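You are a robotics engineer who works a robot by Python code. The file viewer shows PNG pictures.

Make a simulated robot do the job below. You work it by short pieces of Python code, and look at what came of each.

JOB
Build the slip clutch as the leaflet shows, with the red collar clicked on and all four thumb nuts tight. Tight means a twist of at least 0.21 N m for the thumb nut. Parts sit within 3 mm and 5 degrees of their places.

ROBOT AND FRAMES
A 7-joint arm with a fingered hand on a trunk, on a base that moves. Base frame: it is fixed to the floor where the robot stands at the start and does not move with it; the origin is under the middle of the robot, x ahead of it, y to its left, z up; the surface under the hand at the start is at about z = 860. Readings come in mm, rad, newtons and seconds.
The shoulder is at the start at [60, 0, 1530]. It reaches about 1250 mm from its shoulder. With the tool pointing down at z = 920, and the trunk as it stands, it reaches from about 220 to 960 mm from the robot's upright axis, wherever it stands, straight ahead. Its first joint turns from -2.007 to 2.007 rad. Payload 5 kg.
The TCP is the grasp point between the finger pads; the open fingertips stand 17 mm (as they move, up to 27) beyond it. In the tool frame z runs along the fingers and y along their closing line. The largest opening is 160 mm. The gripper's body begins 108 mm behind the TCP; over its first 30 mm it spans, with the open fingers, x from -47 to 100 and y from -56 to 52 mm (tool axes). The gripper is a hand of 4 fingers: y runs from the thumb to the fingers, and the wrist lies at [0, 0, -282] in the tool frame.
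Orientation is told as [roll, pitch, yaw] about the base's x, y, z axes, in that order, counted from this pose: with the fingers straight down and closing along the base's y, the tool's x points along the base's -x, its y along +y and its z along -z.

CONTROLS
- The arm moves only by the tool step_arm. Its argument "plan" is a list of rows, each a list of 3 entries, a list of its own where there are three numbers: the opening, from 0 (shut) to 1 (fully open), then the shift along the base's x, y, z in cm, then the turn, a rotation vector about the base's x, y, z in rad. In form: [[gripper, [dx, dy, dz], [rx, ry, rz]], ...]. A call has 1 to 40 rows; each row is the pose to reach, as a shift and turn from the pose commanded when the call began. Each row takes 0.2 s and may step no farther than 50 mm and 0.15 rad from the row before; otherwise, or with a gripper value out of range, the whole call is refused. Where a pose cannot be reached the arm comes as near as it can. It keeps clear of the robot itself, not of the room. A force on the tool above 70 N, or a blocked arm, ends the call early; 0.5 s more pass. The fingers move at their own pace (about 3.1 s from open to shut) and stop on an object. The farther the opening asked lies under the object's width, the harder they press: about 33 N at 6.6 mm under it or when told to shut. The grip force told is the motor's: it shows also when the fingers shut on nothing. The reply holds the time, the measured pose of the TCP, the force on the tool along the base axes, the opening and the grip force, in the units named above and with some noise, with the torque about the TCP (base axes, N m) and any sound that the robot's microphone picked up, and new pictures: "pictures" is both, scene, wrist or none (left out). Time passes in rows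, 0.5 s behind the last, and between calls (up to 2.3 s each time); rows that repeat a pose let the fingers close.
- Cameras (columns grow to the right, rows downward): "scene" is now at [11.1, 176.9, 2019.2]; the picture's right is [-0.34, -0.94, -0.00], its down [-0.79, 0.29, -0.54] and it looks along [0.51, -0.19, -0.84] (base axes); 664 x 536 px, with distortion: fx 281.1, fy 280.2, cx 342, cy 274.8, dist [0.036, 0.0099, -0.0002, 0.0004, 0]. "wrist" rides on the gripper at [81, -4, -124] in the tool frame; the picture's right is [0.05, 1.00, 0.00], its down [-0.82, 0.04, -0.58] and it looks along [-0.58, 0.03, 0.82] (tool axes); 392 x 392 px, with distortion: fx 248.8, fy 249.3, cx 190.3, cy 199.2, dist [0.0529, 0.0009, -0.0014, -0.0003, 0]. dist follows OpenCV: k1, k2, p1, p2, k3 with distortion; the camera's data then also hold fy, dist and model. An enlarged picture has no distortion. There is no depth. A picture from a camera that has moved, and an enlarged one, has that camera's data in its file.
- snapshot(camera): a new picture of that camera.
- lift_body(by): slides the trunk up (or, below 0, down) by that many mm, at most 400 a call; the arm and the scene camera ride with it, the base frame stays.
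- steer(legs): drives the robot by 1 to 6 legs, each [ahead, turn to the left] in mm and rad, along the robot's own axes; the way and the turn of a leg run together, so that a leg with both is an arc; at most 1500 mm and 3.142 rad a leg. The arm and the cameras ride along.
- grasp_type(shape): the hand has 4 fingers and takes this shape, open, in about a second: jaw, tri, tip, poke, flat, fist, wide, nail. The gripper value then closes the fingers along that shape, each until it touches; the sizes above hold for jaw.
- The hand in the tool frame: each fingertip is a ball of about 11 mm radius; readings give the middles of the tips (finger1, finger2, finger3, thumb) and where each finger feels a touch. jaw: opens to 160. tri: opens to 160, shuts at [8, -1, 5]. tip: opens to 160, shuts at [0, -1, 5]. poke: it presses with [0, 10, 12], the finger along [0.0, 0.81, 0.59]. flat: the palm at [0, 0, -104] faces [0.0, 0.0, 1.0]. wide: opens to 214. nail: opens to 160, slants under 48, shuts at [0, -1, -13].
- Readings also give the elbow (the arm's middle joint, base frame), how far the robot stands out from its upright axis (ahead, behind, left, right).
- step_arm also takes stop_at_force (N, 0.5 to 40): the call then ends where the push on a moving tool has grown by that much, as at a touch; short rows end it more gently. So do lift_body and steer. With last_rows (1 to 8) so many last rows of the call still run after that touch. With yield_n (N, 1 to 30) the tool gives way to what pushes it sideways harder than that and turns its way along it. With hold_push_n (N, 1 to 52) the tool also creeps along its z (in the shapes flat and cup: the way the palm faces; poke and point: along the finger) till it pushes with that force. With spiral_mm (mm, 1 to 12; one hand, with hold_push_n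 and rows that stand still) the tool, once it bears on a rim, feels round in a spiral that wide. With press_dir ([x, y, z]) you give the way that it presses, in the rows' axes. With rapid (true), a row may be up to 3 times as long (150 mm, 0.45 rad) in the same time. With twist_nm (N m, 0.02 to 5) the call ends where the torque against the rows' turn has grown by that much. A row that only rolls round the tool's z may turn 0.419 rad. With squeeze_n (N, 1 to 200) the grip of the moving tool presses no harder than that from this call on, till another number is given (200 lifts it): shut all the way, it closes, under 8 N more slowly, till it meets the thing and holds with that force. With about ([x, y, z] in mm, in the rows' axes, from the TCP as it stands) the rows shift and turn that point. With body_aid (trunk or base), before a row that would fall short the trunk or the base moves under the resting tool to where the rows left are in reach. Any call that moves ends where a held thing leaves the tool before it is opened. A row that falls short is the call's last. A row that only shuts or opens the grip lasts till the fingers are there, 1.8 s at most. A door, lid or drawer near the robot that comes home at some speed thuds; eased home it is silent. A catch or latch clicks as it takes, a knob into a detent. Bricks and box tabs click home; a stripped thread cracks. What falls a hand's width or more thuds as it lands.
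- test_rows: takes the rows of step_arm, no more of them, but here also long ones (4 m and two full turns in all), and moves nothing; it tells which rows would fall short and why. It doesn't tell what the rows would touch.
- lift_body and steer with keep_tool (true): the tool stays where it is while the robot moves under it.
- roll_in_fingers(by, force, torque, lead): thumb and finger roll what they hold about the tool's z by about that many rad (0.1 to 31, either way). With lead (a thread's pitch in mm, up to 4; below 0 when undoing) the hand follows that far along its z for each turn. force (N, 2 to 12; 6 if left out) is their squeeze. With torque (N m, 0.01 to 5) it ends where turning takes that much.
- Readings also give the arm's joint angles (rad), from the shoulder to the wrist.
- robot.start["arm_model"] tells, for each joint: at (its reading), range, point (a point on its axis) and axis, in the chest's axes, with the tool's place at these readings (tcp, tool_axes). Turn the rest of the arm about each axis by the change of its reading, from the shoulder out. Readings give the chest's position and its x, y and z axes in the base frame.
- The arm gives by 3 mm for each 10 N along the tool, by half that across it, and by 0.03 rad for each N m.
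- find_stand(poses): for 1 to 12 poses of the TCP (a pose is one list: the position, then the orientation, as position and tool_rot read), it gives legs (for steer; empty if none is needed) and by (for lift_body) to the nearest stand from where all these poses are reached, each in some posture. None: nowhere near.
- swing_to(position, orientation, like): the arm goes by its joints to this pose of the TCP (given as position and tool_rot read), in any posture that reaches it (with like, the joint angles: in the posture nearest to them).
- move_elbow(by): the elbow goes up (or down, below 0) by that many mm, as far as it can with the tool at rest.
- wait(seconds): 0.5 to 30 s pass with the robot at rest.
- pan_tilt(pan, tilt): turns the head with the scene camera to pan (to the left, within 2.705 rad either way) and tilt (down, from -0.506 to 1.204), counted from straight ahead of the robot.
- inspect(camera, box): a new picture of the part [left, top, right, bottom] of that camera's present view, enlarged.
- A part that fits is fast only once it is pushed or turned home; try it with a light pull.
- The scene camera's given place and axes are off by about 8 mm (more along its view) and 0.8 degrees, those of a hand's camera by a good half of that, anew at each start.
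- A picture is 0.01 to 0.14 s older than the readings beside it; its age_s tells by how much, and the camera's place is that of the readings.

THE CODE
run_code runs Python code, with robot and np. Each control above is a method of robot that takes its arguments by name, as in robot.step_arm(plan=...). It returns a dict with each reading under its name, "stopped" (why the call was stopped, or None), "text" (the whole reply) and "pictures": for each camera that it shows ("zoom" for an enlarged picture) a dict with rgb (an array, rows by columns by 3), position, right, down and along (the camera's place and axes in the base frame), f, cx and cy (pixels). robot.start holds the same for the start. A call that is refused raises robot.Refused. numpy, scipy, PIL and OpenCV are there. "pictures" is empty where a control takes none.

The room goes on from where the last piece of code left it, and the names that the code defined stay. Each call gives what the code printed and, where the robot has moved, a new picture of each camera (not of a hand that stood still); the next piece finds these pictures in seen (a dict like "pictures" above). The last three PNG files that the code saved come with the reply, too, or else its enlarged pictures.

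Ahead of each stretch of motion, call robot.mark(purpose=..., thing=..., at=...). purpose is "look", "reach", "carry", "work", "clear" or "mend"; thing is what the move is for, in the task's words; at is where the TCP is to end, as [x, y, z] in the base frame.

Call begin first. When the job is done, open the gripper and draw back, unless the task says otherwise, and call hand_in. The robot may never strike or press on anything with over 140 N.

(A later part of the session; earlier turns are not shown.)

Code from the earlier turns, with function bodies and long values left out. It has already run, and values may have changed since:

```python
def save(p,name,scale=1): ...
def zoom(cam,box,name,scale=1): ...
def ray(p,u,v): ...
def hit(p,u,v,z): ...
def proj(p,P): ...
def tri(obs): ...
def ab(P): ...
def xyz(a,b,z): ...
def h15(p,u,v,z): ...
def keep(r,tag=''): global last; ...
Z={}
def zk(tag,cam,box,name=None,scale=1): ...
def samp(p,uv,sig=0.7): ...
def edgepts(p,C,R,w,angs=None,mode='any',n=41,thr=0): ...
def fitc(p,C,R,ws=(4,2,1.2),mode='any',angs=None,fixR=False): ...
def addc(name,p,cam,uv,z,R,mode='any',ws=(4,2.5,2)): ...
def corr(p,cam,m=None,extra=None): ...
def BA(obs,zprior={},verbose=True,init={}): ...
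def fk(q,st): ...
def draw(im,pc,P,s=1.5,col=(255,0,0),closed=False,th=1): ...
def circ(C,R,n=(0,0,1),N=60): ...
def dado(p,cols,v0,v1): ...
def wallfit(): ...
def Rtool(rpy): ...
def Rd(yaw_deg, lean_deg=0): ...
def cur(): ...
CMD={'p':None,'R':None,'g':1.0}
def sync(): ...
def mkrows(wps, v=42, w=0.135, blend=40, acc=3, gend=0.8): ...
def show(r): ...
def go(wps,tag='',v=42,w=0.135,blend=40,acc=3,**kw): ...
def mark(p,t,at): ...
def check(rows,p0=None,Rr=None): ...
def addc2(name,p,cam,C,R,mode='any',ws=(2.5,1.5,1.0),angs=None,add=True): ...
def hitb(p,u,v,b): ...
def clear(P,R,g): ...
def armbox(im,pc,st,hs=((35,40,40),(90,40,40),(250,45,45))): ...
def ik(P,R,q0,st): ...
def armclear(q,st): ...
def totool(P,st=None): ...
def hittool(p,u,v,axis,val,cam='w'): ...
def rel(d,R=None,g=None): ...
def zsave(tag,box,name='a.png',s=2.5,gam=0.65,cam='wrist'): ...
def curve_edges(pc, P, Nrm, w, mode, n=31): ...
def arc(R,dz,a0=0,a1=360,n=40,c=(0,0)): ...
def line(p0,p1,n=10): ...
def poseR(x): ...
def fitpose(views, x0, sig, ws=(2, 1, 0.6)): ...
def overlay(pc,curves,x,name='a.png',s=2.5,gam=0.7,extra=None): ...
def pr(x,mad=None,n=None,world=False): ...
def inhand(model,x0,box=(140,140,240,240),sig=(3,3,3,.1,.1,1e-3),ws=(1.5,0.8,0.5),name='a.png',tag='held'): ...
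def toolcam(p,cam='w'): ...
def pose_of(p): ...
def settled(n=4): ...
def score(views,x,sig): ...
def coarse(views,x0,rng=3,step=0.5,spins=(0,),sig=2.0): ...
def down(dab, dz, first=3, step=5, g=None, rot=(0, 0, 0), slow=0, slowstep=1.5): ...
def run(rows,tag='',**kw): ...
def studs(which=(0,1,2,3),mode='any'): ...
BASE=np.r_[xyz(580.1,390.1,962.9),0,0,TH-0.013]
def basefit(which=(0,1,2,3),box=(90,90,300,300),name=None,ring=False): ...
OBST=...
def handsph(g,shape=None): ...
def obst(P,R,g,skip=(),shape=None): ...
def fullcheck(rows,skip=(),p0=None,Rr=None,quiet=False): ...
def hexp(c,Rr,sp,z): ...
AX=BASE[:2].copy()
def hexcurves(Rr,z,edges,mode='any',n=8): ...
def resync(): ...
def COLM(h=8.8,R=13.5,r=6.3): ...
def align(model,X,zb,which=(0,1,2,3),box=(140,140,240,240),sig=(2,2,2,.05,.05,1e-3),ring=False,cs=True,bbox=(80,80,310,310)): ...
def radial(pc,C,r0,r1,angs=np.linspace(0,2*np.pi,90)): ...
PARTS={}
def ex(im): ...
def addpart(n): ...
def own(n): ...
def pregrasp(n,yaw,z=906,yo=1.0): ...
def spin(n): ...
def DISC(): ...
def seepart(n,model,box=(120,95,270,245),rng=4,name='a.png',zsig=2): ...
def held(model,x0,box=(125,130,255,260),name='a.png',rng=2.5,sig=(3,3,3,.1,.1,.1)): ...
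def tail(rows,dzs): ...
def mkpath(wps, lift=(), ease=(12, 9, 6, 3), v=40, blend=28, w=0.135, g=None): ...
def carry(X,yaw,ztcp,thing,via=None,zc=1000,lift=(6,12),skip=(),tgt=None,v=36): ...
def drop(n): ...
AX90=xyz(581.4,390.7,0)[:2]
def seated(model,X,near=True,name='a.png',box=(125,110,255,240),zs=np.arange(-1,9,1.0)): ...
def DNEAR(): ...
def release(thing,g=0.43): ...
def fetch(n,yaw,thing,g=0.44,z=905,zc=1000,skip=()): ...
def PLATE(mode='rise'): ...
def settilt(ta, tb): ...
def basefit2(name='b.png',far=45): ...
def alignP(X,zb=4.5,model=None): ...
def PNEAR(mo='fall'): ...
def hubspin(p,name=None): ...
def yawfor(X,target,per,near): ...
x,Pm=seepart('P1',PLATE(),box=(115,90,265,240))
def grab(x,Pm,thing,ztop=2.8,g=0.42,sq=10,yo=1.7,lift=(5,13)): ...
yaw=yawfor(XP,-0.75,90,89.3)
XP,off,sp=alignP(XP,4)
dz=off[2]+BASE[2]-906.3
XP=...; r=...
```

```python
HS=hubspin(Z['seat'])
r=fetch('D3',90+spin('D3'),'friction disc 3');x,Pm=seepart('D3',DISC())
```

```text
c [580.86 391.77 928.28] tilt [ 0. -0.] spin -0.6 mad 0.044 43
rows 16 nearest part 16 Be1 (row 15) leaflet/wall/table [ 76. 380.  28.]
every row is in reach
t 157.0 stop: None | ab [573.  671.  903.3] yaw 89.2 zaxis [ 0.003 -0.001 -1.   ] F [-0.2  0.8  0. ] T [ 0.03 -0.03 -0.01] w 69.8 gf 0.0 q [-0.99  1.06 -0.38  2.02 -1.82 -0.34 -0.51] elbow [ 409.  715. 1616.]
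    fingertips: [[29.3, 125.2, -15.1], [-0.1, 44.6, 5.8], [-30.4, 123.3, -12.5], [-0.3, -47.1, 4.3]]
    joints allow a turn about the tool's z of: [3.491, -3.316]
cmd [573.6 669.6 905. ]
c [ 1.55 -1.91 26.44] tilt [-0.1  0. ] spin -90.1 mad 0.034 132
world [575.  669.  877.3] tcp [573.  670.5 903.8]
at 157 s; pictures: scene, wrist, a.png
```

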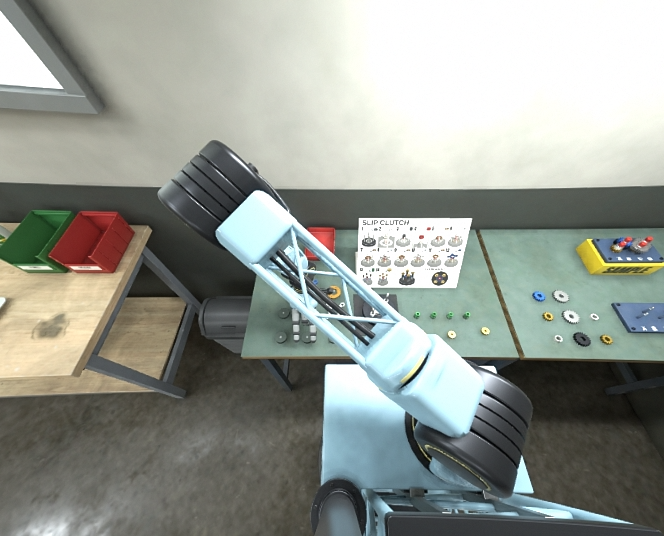

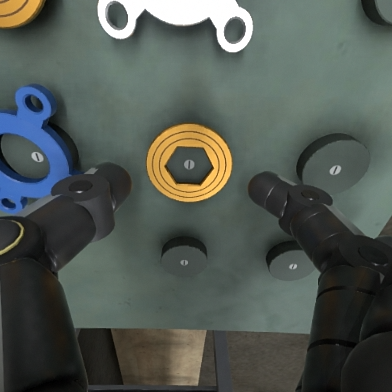

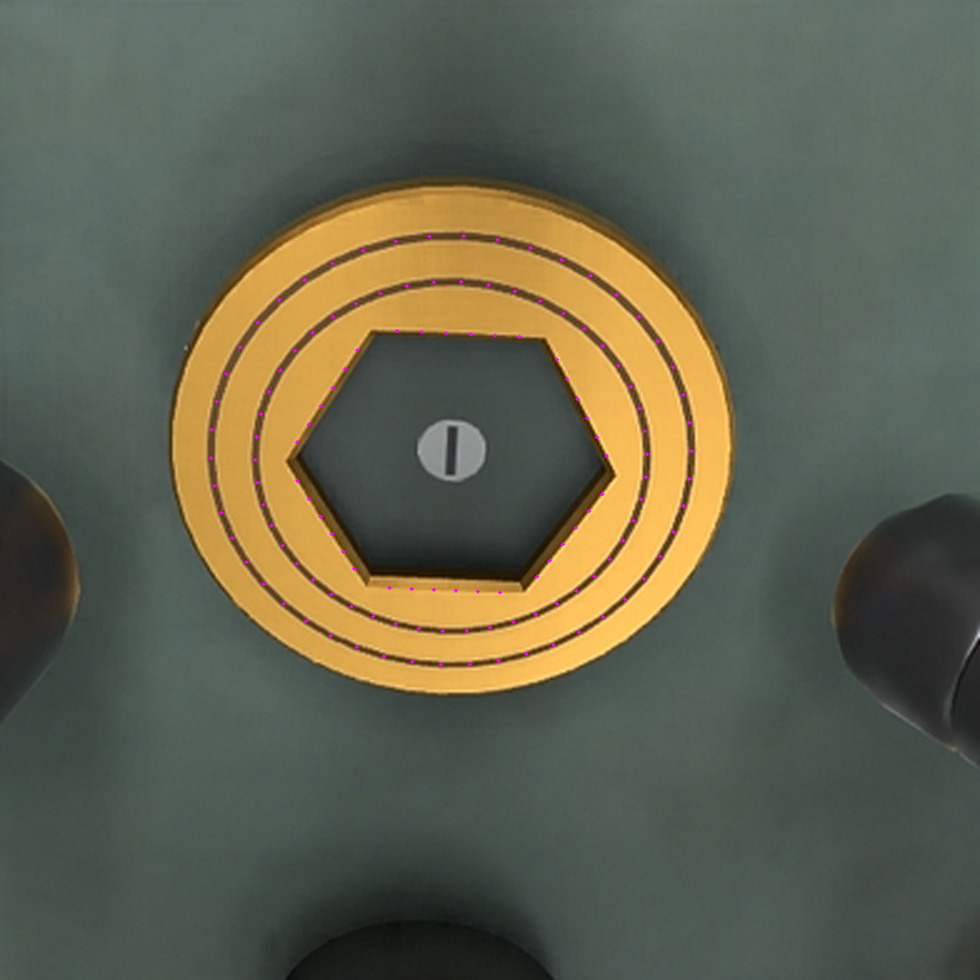

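```python
AX90=xyz(581.8,390.2,0)[:2]
r=grab(x,Pm,'friction disc 3');XD=held(DISC(),np.r_[0,-1.8,2.5,x[3:]],box=(125,115,255,245))
assert 48<r['grip_width']<57 and abs(XD[2]-2.5)<2.5 and np.abs(XD[3:5]).max()<0.05
drop('D3');yaw=yawfor(XD,HS,60,89.3);print(yaw)
r=carry(XD,yaw,954,'friction disc 3',skip=('hubin','shaft'),tgt=AX90,lift=());print('cmd',ab(CMD['p']))
XD,off,axs,sp=align(DISC(),XD,4,box=(125,115,255,245),sig=(2,2,2,.1,.1,.05))
```

```text
to [573.7 668.7 880.9]
t 160.3 stop: None | ab [573.5 670.3 893. ] yaw 89.0 zaxis [ 0.003 -0.001 -1.   ] F [ 0.6  0.5 -1.1] T [-0.03 -0.02  0.01] w 52.8 gf 9.8 q [-0.97  1.08 -0.36  2.02 -1.8  -0.32 -0.53] elbow [ 418.  715. 1607.]
    fingertips: [[30.5, 100.8, 2.3], [-0.1, 36.9, 6.2], [-29.6, 103.1, 1.3], [0.4, -38.8, 3.4]]
    touch: [-, [0.1, 29.3, 4.9], -, [0.3, -29.7, 3.4]]
    joints allow a turn about the tool's z of: [3.491, -3.316]
c [-0.15 -1.26  2.41] tilt [0.2 0.1] spin -90.3 mad 0.023 132
89.04163690043548
rows 13 nearest part 14 st1 (row 10) leaflet/wall/table [ 94. 381.  60.]
every row is in reach
t 163.8 stop: None | ab [580.2 389.6 952.7] yaw 89.0 zaxis [ 0.001 -0.001 -1.   ] F [-0.1  1.1 -1.2] T [-0.02  0.01  0.02] w 52.8 gf 10.1 q [-0.47  0.92 -0.38  2.3  -1.42 -0.3  -1.49] elbow [ 529.  521. 1676.]
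    fingertips: [[29.6, 94.9, 5.0], [-0.1, 36.9, 6.2], [-30.0, 100.9, 2.9], [0.4, -38.8, 3.4]]
    touch: [-, [-0.8, 29.1, 6.4], -, [-0.4, -29.1, 4.7]]
    joints allow a turn about the tool's z of: [6.283, -1.571]
cmd [580.536 390.075 954.   ]
c [-0.11 -1.37  2.31] tilt [0.2 0.1] spin -90.5 mad 0.032 132
c [579.5  390.35 961.83] tilt [-0.  0.] spin -0.8 mad 0.068 87
bottom off [ 0.83 -0.49] z 946.9 axis [ 0.004 -0.002 -1.   ] spin vs base 0.32
at 164 s; pictures: scene, wrist, a.png, b.png
```

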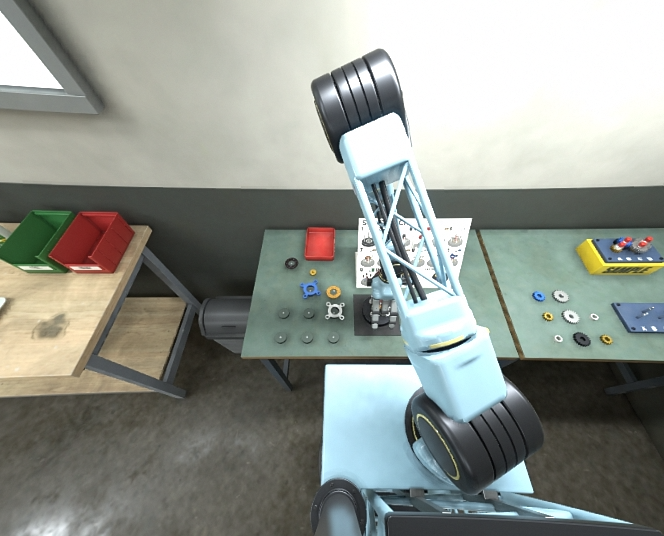

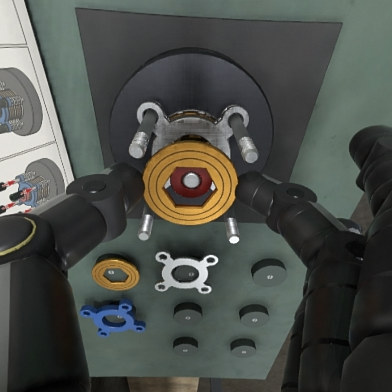

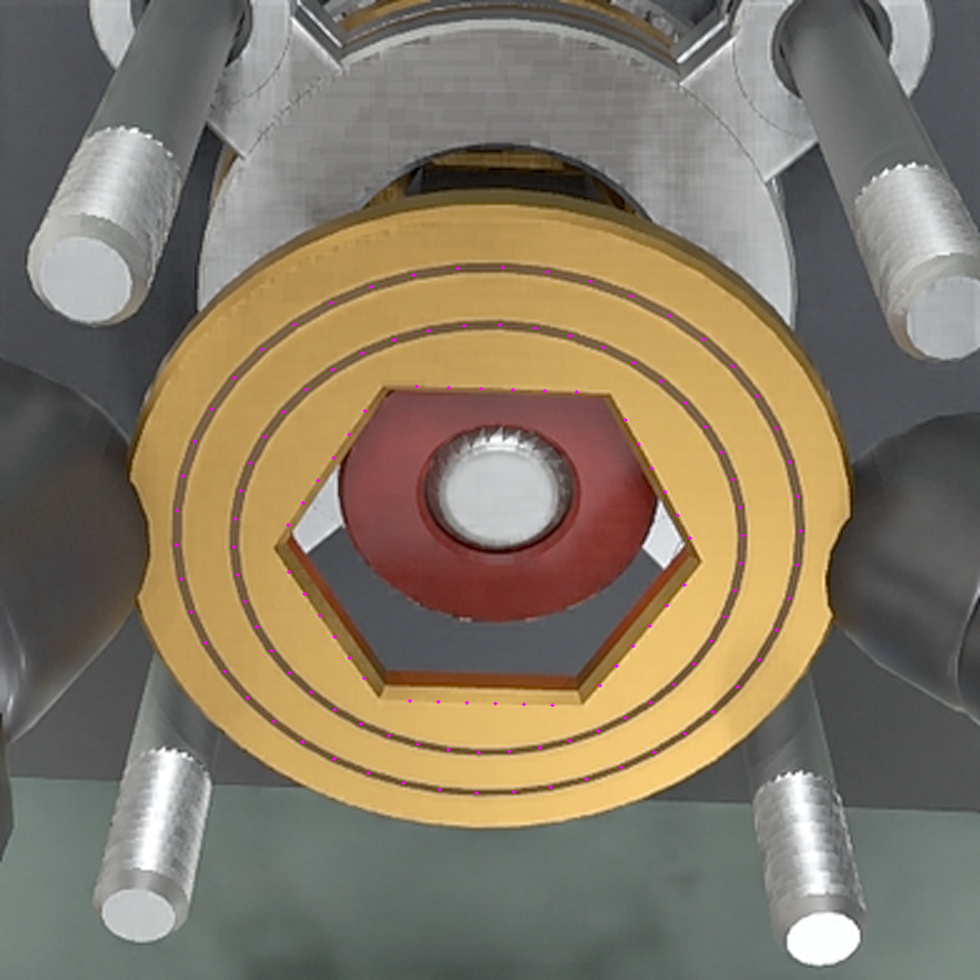

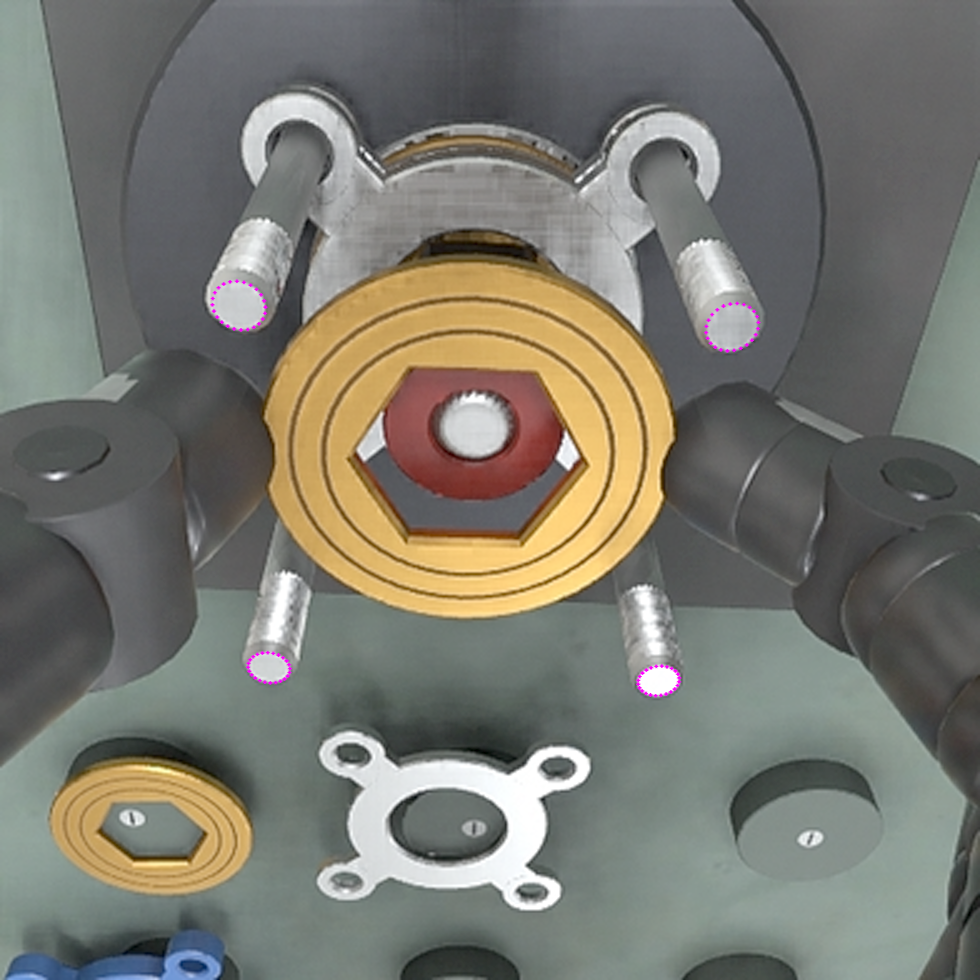

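```python
dz=off[2]+BASE[2]-910.5
mark('carry','friction disc 3',CMD['p']-[0,0,dz])
r=run(down((-0.8,0.35),dz,first=1.5,step=4.5),'D3_down',stop_at_force=5)
if r['position'][2]<921:
    r=release('friction disc 3');seated(DNEAR(),XD,zs=np.arange(-1,6,.5));HS=hubspin(Z['seat'])
else: XD,off,axs,sp=align(DISC(),XD,4,box=(125,115,255,245),sig=(2,2,2,.1,.1,.05))
```

```text
t 166.0 stop: None | ab [580.  390.1 915.9] yaw 89.0 zaxis [ 0.001 -0.001 -1.   ] F [-0.   0.7 -0.4] T [ 0.02  0.01 -0.01] w 52.8 gf 10.0 q [-0.49  1.02 -0.39  2.26 -1.27 -0.35 -1.61] elbow [ 546.  538. 1631.]
    fingertips: [[29.6, 94.9, 5.0], [-0.1, 36.9, 6.2], [-30.0, 100.9, 2.9], [0.4, -38.8, 3.4]]
    touch: [-, [0.2, 28.5, 6.1], -, [-0.6, -29.7, 3.3]]
    joints allow a turn about the tool's z of: [6.283, -1.571]
t 167.5 stop: None | ab [579.6 390.2 915.9] yaw 89.0 zaxis [ 0.001 -0.001 -1.   ] F [ 0.1 -0.   0.1] T [-0.01  0.02  0.  ] w 68.7 gf 0.1 q [-0.49  1.02 -0.39  2.26 -1.27 -0.35 -1.61] elbow [ 546.  540. 1635.]
    mean force: [0.39, -0.09, 0.1]
    fingertips: [[29.3, 122.9, -14.1], [0.4, 45.3, 6.7], [-29.9, 121.2, -12.5], [0.3, -46.8, 3.4]]
    joints allow a turn about the tool's z of: [6.283, -1.571]
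c [581.27 391.57 963.62] tilt [-0.  0.] spin -0.6 mad 0.056 89
top off [-0.09  0.02] z 913.1 axis [ 0.002 -0.001 -1.   ] mad 0.025
c [581.48 392.41 928.46] tilt [-0. -0.] spin -0.8 mad 0.029 48
at 167 s; pictures: scene, wrist, a.png
```

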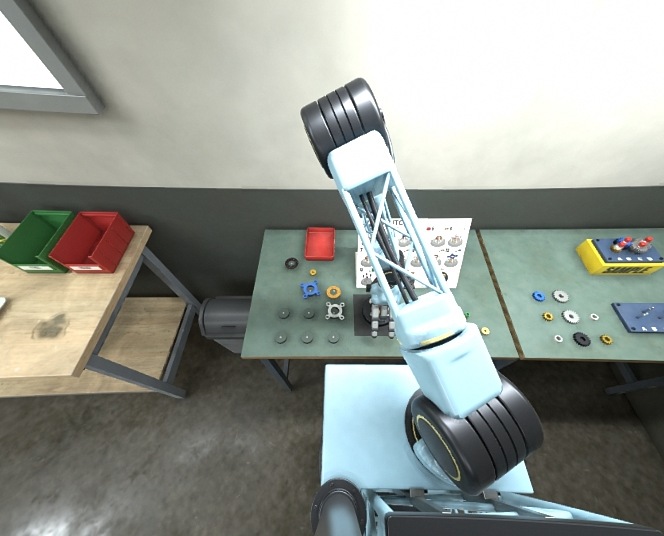

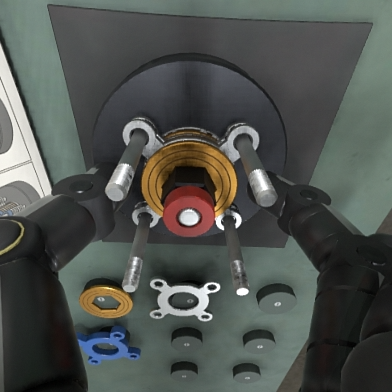

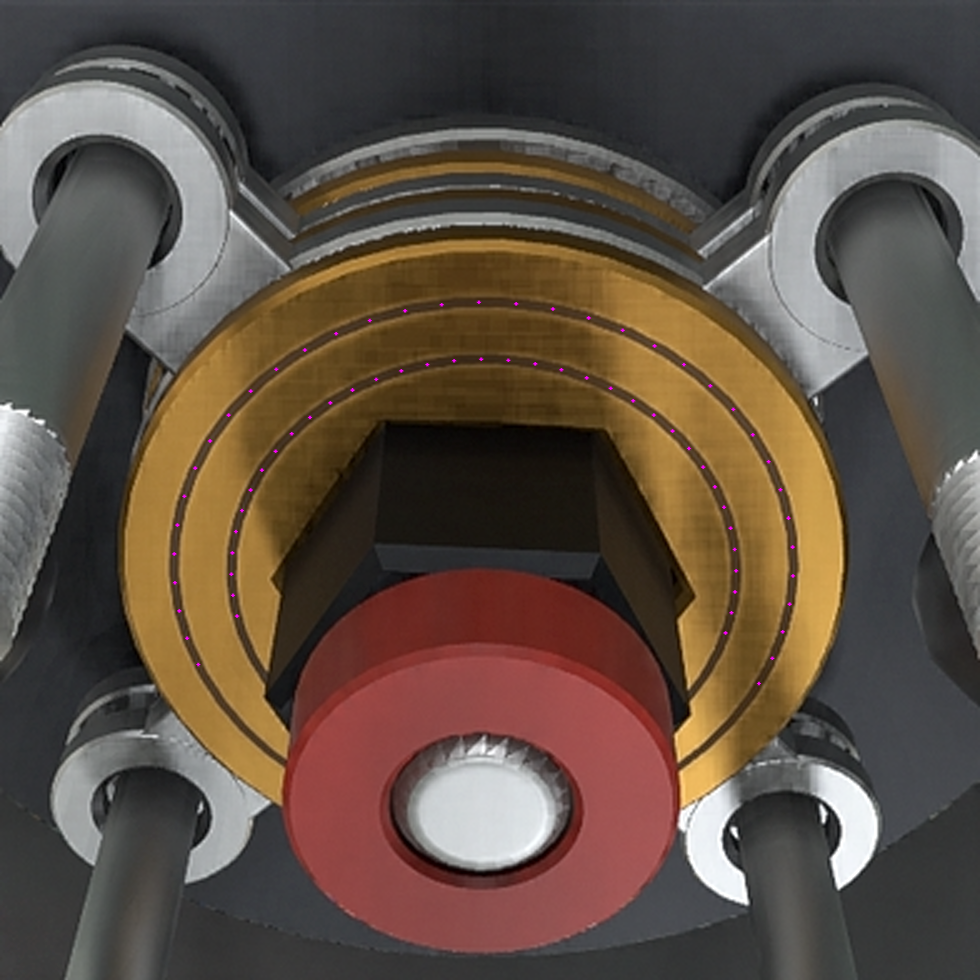

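```python
for n in('P3','D4','B'): PARTS[n][:3]-=xyz(0.8,0.2,0)
r=fetch('P3',spin('P3'),'steel plate 3',zc=1003);x,Pm=seepart('P3',PLATE(),box=(115,90,265,240))
```

```text
rows 20 nearest part 17 st0 (row 0) leaflet/wall/table [ 77. 380.  28.]
every row is in reach
t 171.8 stop: None | ab [582.3 566.8 903.7] yaw -3.4 zaxis [-0.002 -0.007 -1.   ] F [-0.6  0.7  0.8] T [ 0.04 -0.02  0.02] w 69.6 gf 0.1 q [-0.85  1.06 -0.41  2.13 -1.55 -0.35  0.66] elbow [ 457.  676. 1618.]
    fingertips: [[30.0, 126.0, -14.6], [0.4, 45.3, 6.7], [-30.0, 124.4, -15.5], [-0.5, -47.9, 3.6]]
    joints allow a turn about the tool's z of: [2.269, -3.665]
cmd [581.6 566.1 905. ]
c [ 0.41 -2.4  26.28] tilt [-0.4 -0. ] spin 179.8 mad 0.046 94
world [581.5 563.9 877.5] tcp [582.  566.4 903.8]
at 172 s; pictures: scene, wrist, a.png
```

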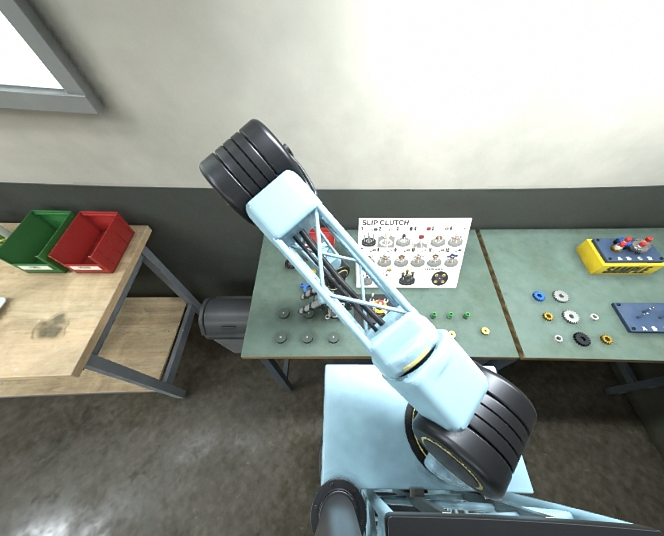

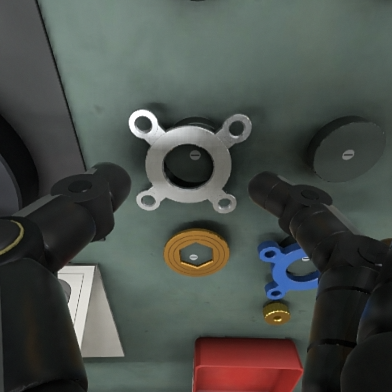

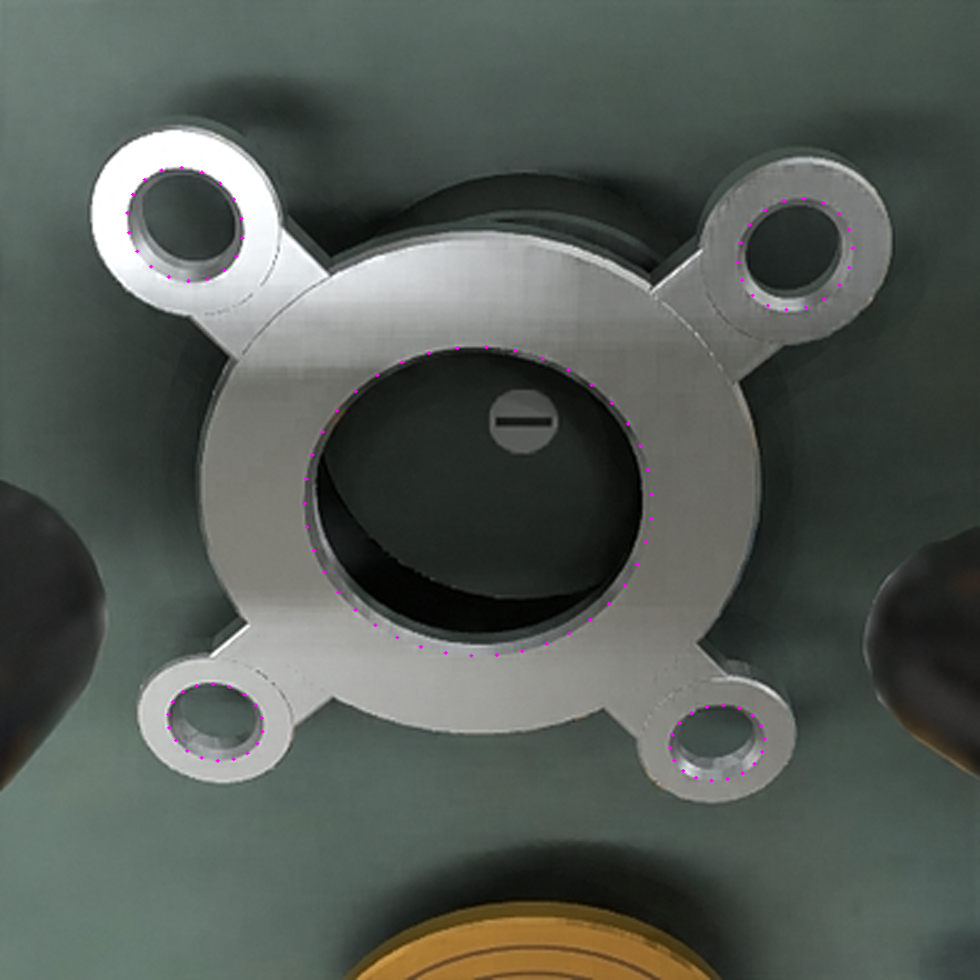

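```python
r=grab(x,Pm,'steel plate 3',sq=12);XP=held(PLATE(),np.r_[0,-1.8,2.5,x[3:]],box=(110,105,270,265))
assert 48<r['grip_width']<57 and abs(XP[2]-2.5)<2.5 and np.abs(XP[3:5]).max()<0.05
drop('P3');yaw=yawfor(XP,-0.75,90,-0.7);print(yaw)
r=carry(XP,yaw,976,'steel plate 3',skip=('hubin','shaft'),zc=1008,tgt=AX,lift=());print('cmd',ab(CMD['p']))
XP,off,sp=alignP(XP,4)
```

```text
to [581.6 565.4 881. ]
t 175.0 stop: None | ab [581.5 565.2 893.7] yaw -3.4 zaxis [ 0.002 -0.003 -1.   ] F [ 0.5  0.5 -1. ] T [ 0.02 -0.03  0.  ] w 52.4 gf 11.3 q [-0.84  1.08 -0.39  2.13 -1.51 -0.34  0.62] elbow [ 463.  676. 1610.]
    fingertips: [[30.3, 103.0, 2.2], [-0.3, 35.9, 5.5], [-29.7, 100.4, 3.1], [0.1, -39.5, 4.4]]
    touch: [-, [-0.1, 28.7, 6.0], -, [-0.4, -29.1, 4.0]]
    joints allow a turn about the tool's z of: [6.283, -3.665]
c [ 0.71 -1.24  1.89] tilt [0.3 0.9] spin 179.9 mad 0.061 86
-0.8446910546739161
rows 11 nearest part 14 st1 (row 10) leaflet/wall/table [116. 389.  84.]
every row is in reach
t 178.0 stop: None | ab [580.6 391.6 976.1] yaw -0.6 zaxis [ 0.002 -0.003 -1.   ] F [ 0.1  0.1 -0.7] T [ 0.01  0.02 -0.01] w 52.4 gf 11.9 q [-0.6   0.92 -0.52  2.31 -1.52 -0.4   0.2 ] elbow [ 503.  560. 1680.]
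    fingertips: [[30.3, 103.0, 2.2], [-0.3, 35.9, 5.5], [-29.8, 98.9, 3.6], [0.1, -39.5, 4.4]]
    touch: [-, [0.0, 28.8, 5.5], -, [0.5, -29.4, 3.9]]
    joints allow a turn about the tool's z of: [2.793, -3.142]
cmd [580.83  391.327 976.   ]
c [ 0.67 -1.22  1.74] tilt [0.7 1. ] spin 180.0 mad 0.063 79
c [579.68 390.26 963.53] tilt [-0. -0.] spin -0.7 mad 0.046 57
bottom off [0.48 0.48] z 969.9 axis [-0.016 -0.016 -1.   ] spin vs base 0.08
at 178 s; pictures: scene, wrist, a.png, b.png
```

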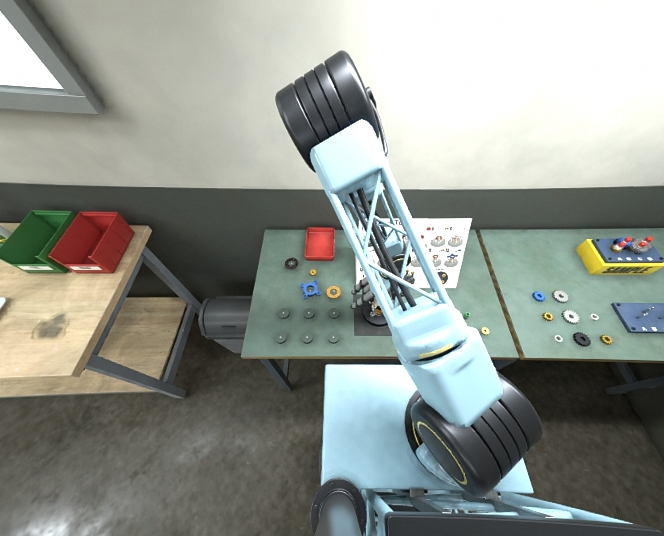

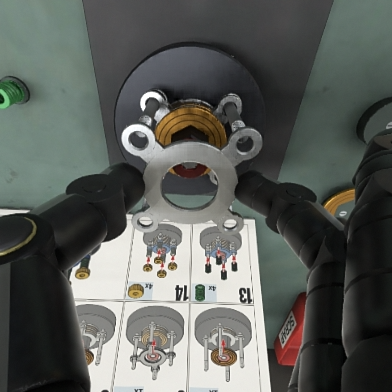

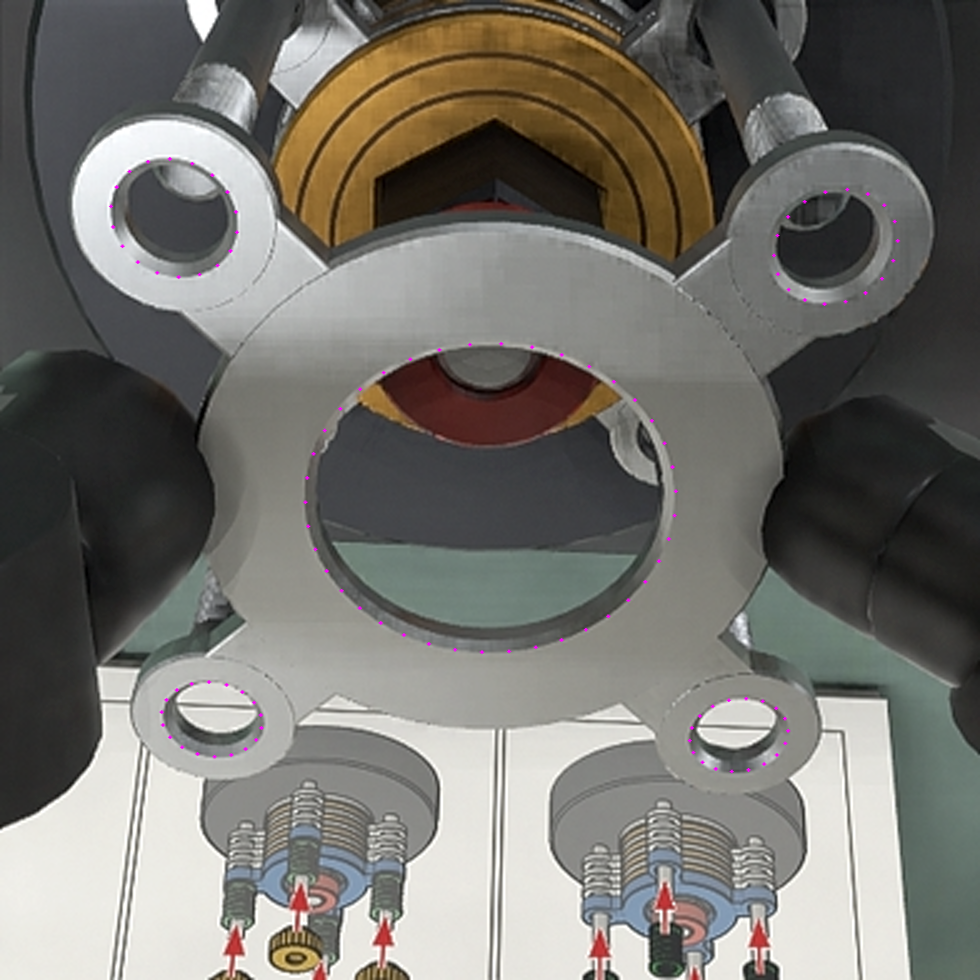

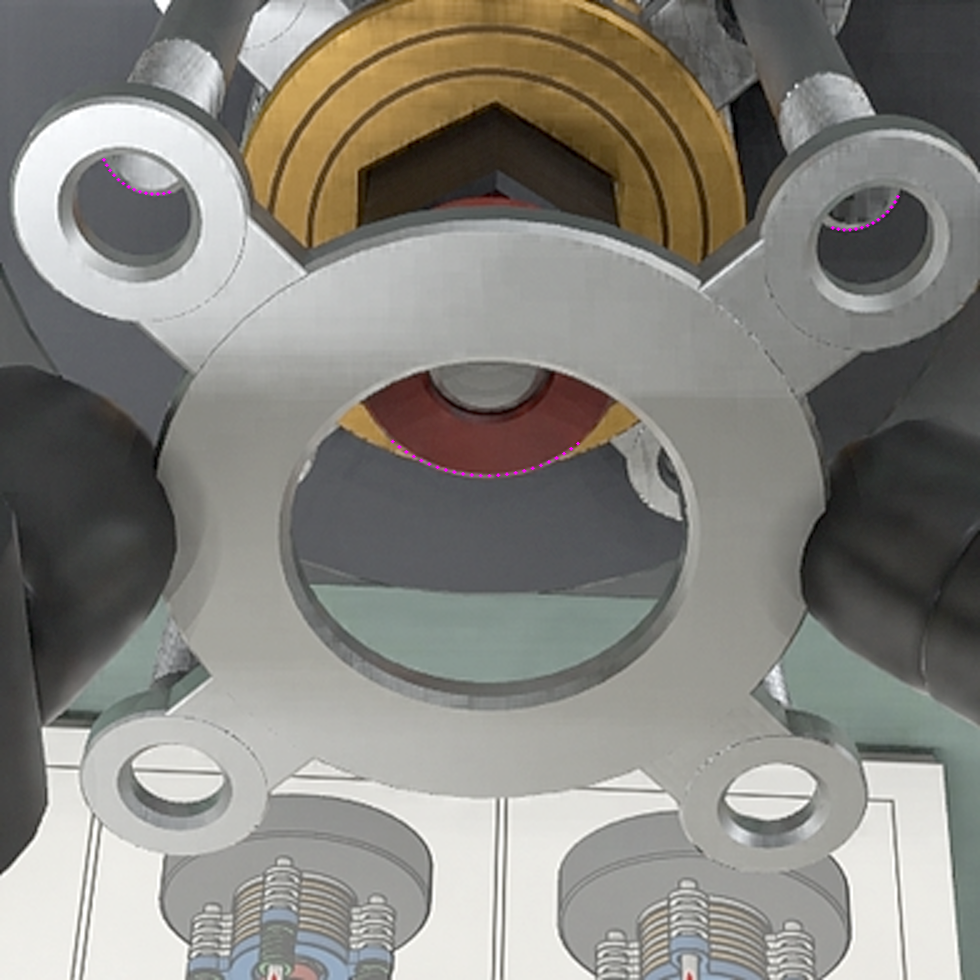

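```python
dz=off[2]+BASE[2]-914.5
mark('carry','steel plate 3',CMD['p']-[0,0,dz])
r=run(down((-0.4,-0.4),dz,first=2,step=5),'P3_down',stop_at_force=5)
if r['position'][2]<924:
    r=release('steel plate 3');seated(PNEAR(),np.r_[XP[:5],XP[5]-1.5*np.pi if XP[5]>0 else XP[5]+0.5*np.pi],box=(110,100,270,260),zs=np.arange(-1,6,.5));HS=hubspin(Z['seat'])
else: XP=held(PLATE(),XP,box=(110,105,270,265),rng=0)
for k in own('P3')+own('D3'):pass
for dy in(-60,-30,0,30,60,90,120,150):
    P,R=pregrasp('D4',spin('D4')+dy,880.5,1.7);o=[k for k in OBST if k.startswith('pk')]
    print(dy,obst(P,R,0.42,own('D4')),obst(P,R,0.42,own('D4')+tuple(o)),np.round(clear(P,R,0.42)))
```

```text
t 180.9 stop: None | ab [580.3 392.4 919.2] yaw -0.6 zaxis [ 0.002 -0.003 -1.   ] F [-0.5 -0.7 -0.9] T [ 0.01 -0.    0.03] w 52.4 gf 11.6 q [-0.58  1.05 -0.49  2.26 -1.31 -0.43  0.04] elbow [ 533.  572. 1623.]
    fingertips: [[30.3, 103.0, 2.2], [-0.3, 35.9, 5.5], [-29.8, 98.9, 3.6], [0.1, -39.5, 4.4]]
    touch: [-, [-0.9, 29.1, 5.7], -, [-0.1, -28.5, 3.5]]
    joints allow a turn about the tool's z of: [6.109, -3.316]
t 182.6 stop: None | ab [580.2 392.2 919.2] yaw -0.6 zaxis [ 0.002 -0.003 -1.   ] F [-0.5 -0.6  1.2] T [0.   0.   0.01] w 68.7 gf 0.1 q [-0.58  1.05 -0.49  2.26 -1.31 -0.43  0.04] elbow [ 533.  572. 1623.]
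    mean force: [0.11, -0.12, 0.36]
    fingertips: [[29.6, 120.1, -9.8], [0.2, 44.5, 6.1], [-30.3, 118.0, -8.3], [-0.4, -48.0, 4.0]]
    joints allow a turn about the tool's z of: [6.109, -3.316]
c [580.62 390.01 963.75] tilt [ 0. -0.] spin -1.0 mad 0.05 54
top off [-0.79  1.01] z 917.8 axis [-0.007 -0.012 -1.   ] mad 0.096
c [582.38 392.09 928.5 ] tilt [-0.  0.] spin -1.7 mad 0.08 33
-60 (0.6346959713359901, 'Be3') (0.6346959713359901, 'Be3') [ 82. 234.   4.]
-30 (-12.0, 'B') (-12.0, 'B') [ 64. 272.   4.]
0 (-12.0, 'B') (-12.0, 'B') [ 48. 304.   4.]
30 (-5.225710958709918, 'Be1') (-5.225710958709918, 'Be1') [ 47. 302.   4.]
60 (-5.5, 'pkP3') (32.877587922067704, 'Be2') [ 61. 302.   4.]
90 (-4.572910307807984, 'pkP3') (51.66084049031886, 'Be3') [ 65. 298.   4.]
120 (-2.866779402053618, 'pkP3') (9.90246575418599, 'base') [ 38. 296.   4.]
150 (3.231565255829201, 'base') (3.231565255829201, 'base') [ 37. 269.   4.]
at 183 s; pictures: scene, wrist, a.png
```

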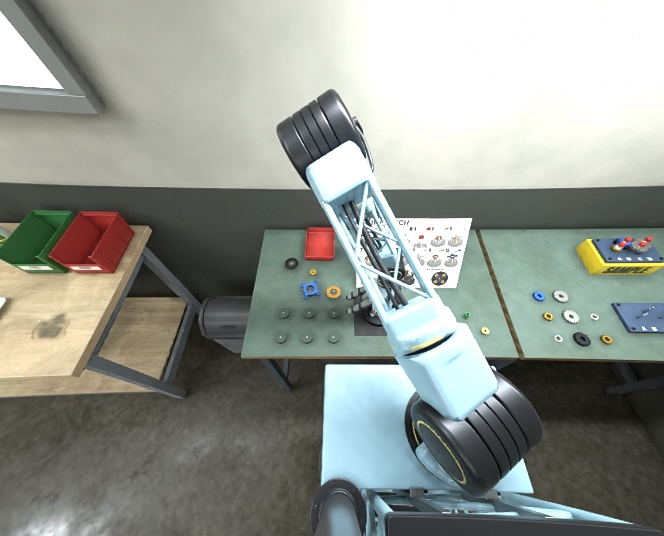

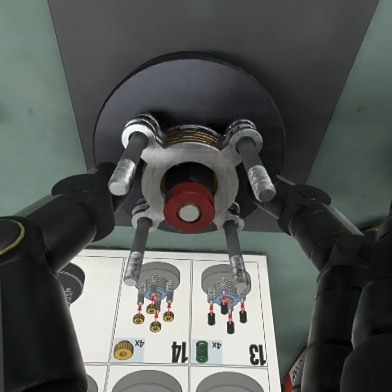

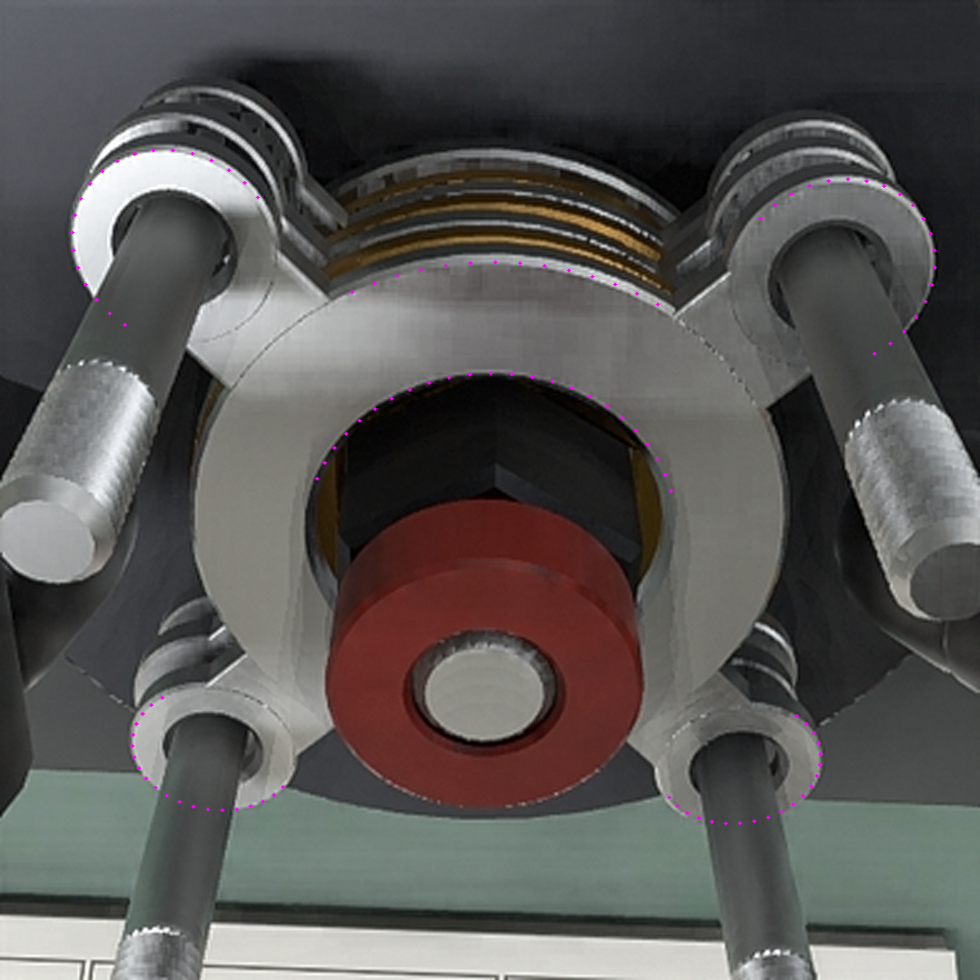

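```python
HS=-0.8
r=fetch('D4',60+spin('D4'),'friction disc 4',zc=1003);x,Pm=seepart('D4',DISC())
```

```text
rows 17 nearest part 17 st1 (row 0) leaflet/wall/table [ 49. 302.  28.]
every row is in reach
t 186.5 stop: None | ab [664.9 570.7 903.8] yaw 63.1 zaxis [ 0.003 -0.    -1.   ] F [-0.1  0.4  0.2] T [ 0.03 -0.01  0.  ] w 69.7 gf 0.0 q [-0.73  1.07 -0.36  1.95 -1.99 -0.35 -0.13] elbow [ 496.  636. 1617.]
    fingertips: [[29.9, 124.9, -14.7], [0.2, 44.5, 6.1], [-30.5, 121.9, -12.9], [-0.3, -47.4, 4.0]]
    joints allow a turn about the tool's z of: [3.316, -3.491]
cmd [665.9 571.1 905. ]
c [-0.43 -3.46 27.58] tilt [-0.1  0.1] spin -120.4 mad 0.03 132
world [668.2 569.9 876.5] tcp [664.8 571.  904.1]
at 186 s; pictures: scene, wrist, a.png
```

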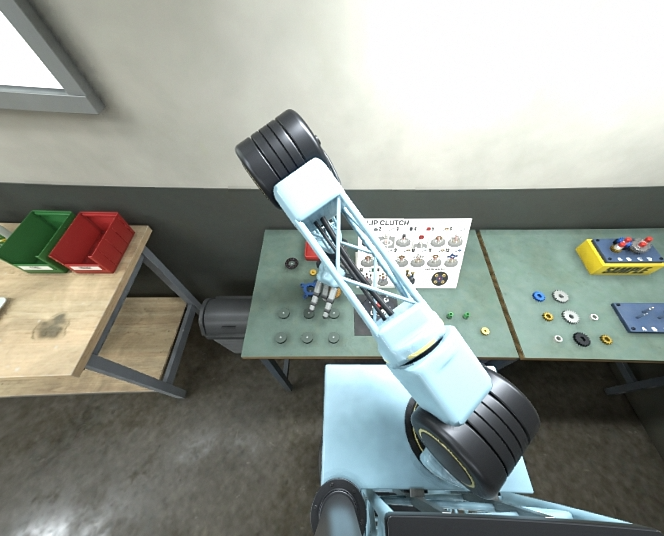

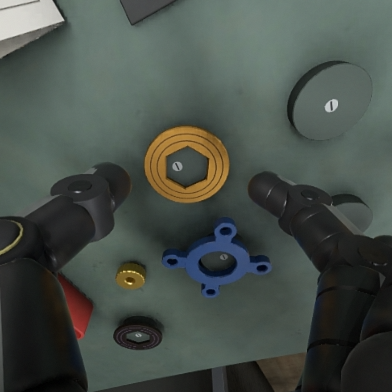

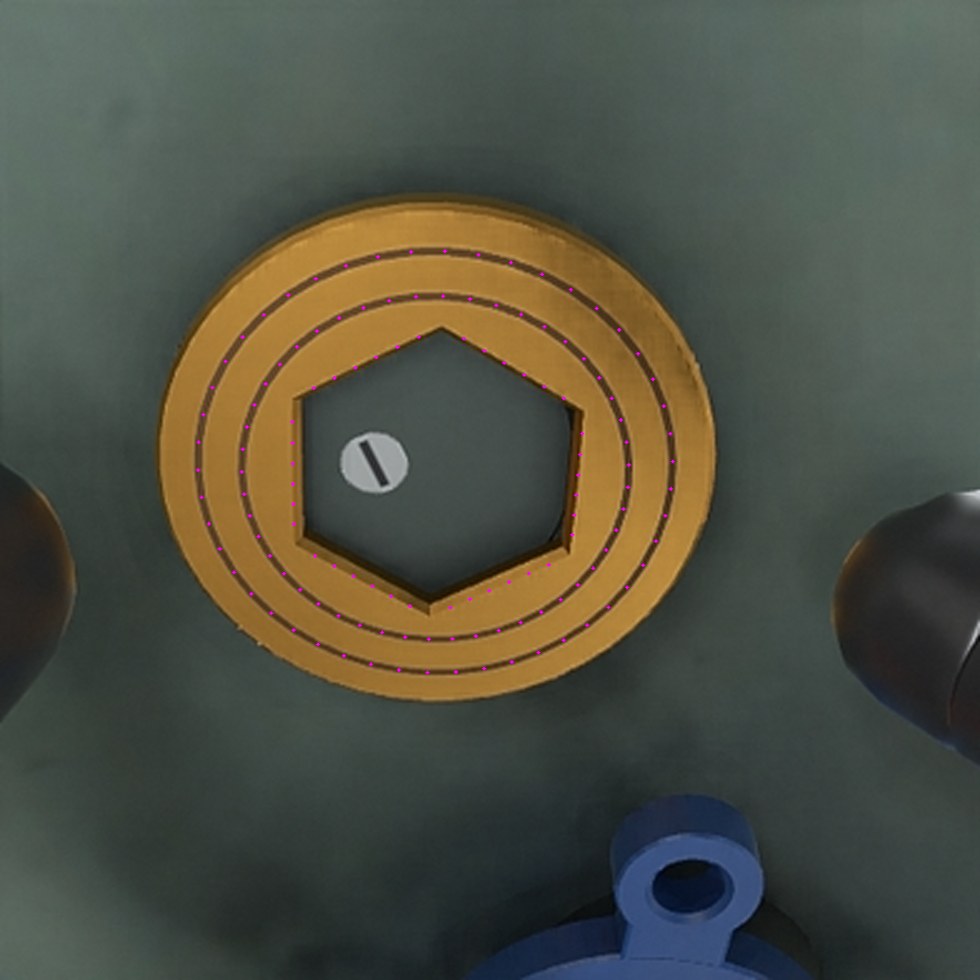

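```python
zk('B_w','wrist',[150,195,290,335]);zk('n3_w','wrist',[98,243,163,308])
r=grab(x,Pm,'friction disc 4',yo=0.8);XD=held(DISC(),np.r_[0,-1.8,2.5,x[3:]],box=(125,115,255,245))
assert 48<r['grip_width']<57 and abs(XD[2]-2.5)<2.5 and np.abs(XD[3:5]).max()<0.05
drop('D4');yaw=yawfor(XD,HS,60,-0.7);print(yaw)
r=carry(XD,yaw,954,'friction disc 4',skip=('hubin','shaft'),tgt=AX,lift=());print('cmd',ab(CMD['p']))
XD,off,axs,sp=align(DISC(),XD,4,box=(125,115,255,245),sig=(2,2,2,.1,.1,.05))
```

```text
to [668.2 570.5 879.9]
t 189.7 stop: None | ab [669.9 570.2 893.6] yaw 63.1 zaxis [ 0.003 -0.    -1.   ] F [-0.2  0.1 -0.5] T [0.01 0.01 0.  ] w 51.8 gf 10.1 q [-0.72  1.09 -0.35  1.93 -1.98 -0.34 -0.14] elbow [ 500.  637. 1602.]
    fingertips: [[30.7, 98.3, 3.1], [-0.1, 36.4, 5.8], [-29.7, 99.6, 1.7], [0.2, -39.1, 4.2]]
    touch: [-, [0.7, 28.0, 6.1], -, [0.0, -28.5, 4.3]]
    joints allow a turn about the tool's z of: [3.316, -3.491]
c [ 1.33 -1.2   1.92] tilt [ 0.3 -0.2] spin -120.0 mad 0.027 130
-0.8252057340984713
rows 13 nearest part 12 st1 (row 10) leaflet/wall/table [ 50. 311.  58.]
every row is in reach
t 193.0 stop: None | ab [581.6 393.1 952.1] yaw -0.4 zaxis [ 0.002 -0.006 -1.   ] F [ 0.9 -0.1 -0.7] T [-0.07  0.03  0.05] w 51.8 gf 9.8 q [-0.57  0.96 -0.49  2.3  -1.43 -0.39  0.12] elbow [ 516.  562. 1662.]
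    fingertips: [[30.6, 96.5, 4.1], [-0.1, 36.4, 5.8], [-30.1, 96.5, 4.6], [0.2, -39.1, 4.2]]
    touch: [-, [-0.2, 28.2, 5.3], -, [-0.7, -29.4, 3.7]]
    joints allow a turn about the tool's z of: [5.934, -3.316]
cmd [581.447 391.279 954.   ]
c [ 1.28 -1.25  1.93] tilt [ 0.2 -0.1] spin -120.0 mad 0.022 116
c [580.29 389.73 963.02] tilt [0. 0.] spin -0.6 mad 0.077 82
bottom off [-0.23  0.6 ] z 946.9 axis [ 0.004 -0.009 -1.   ] spin vs base -59.89
at 193 s; pictures: scene, wrist, a.png, b.png
```

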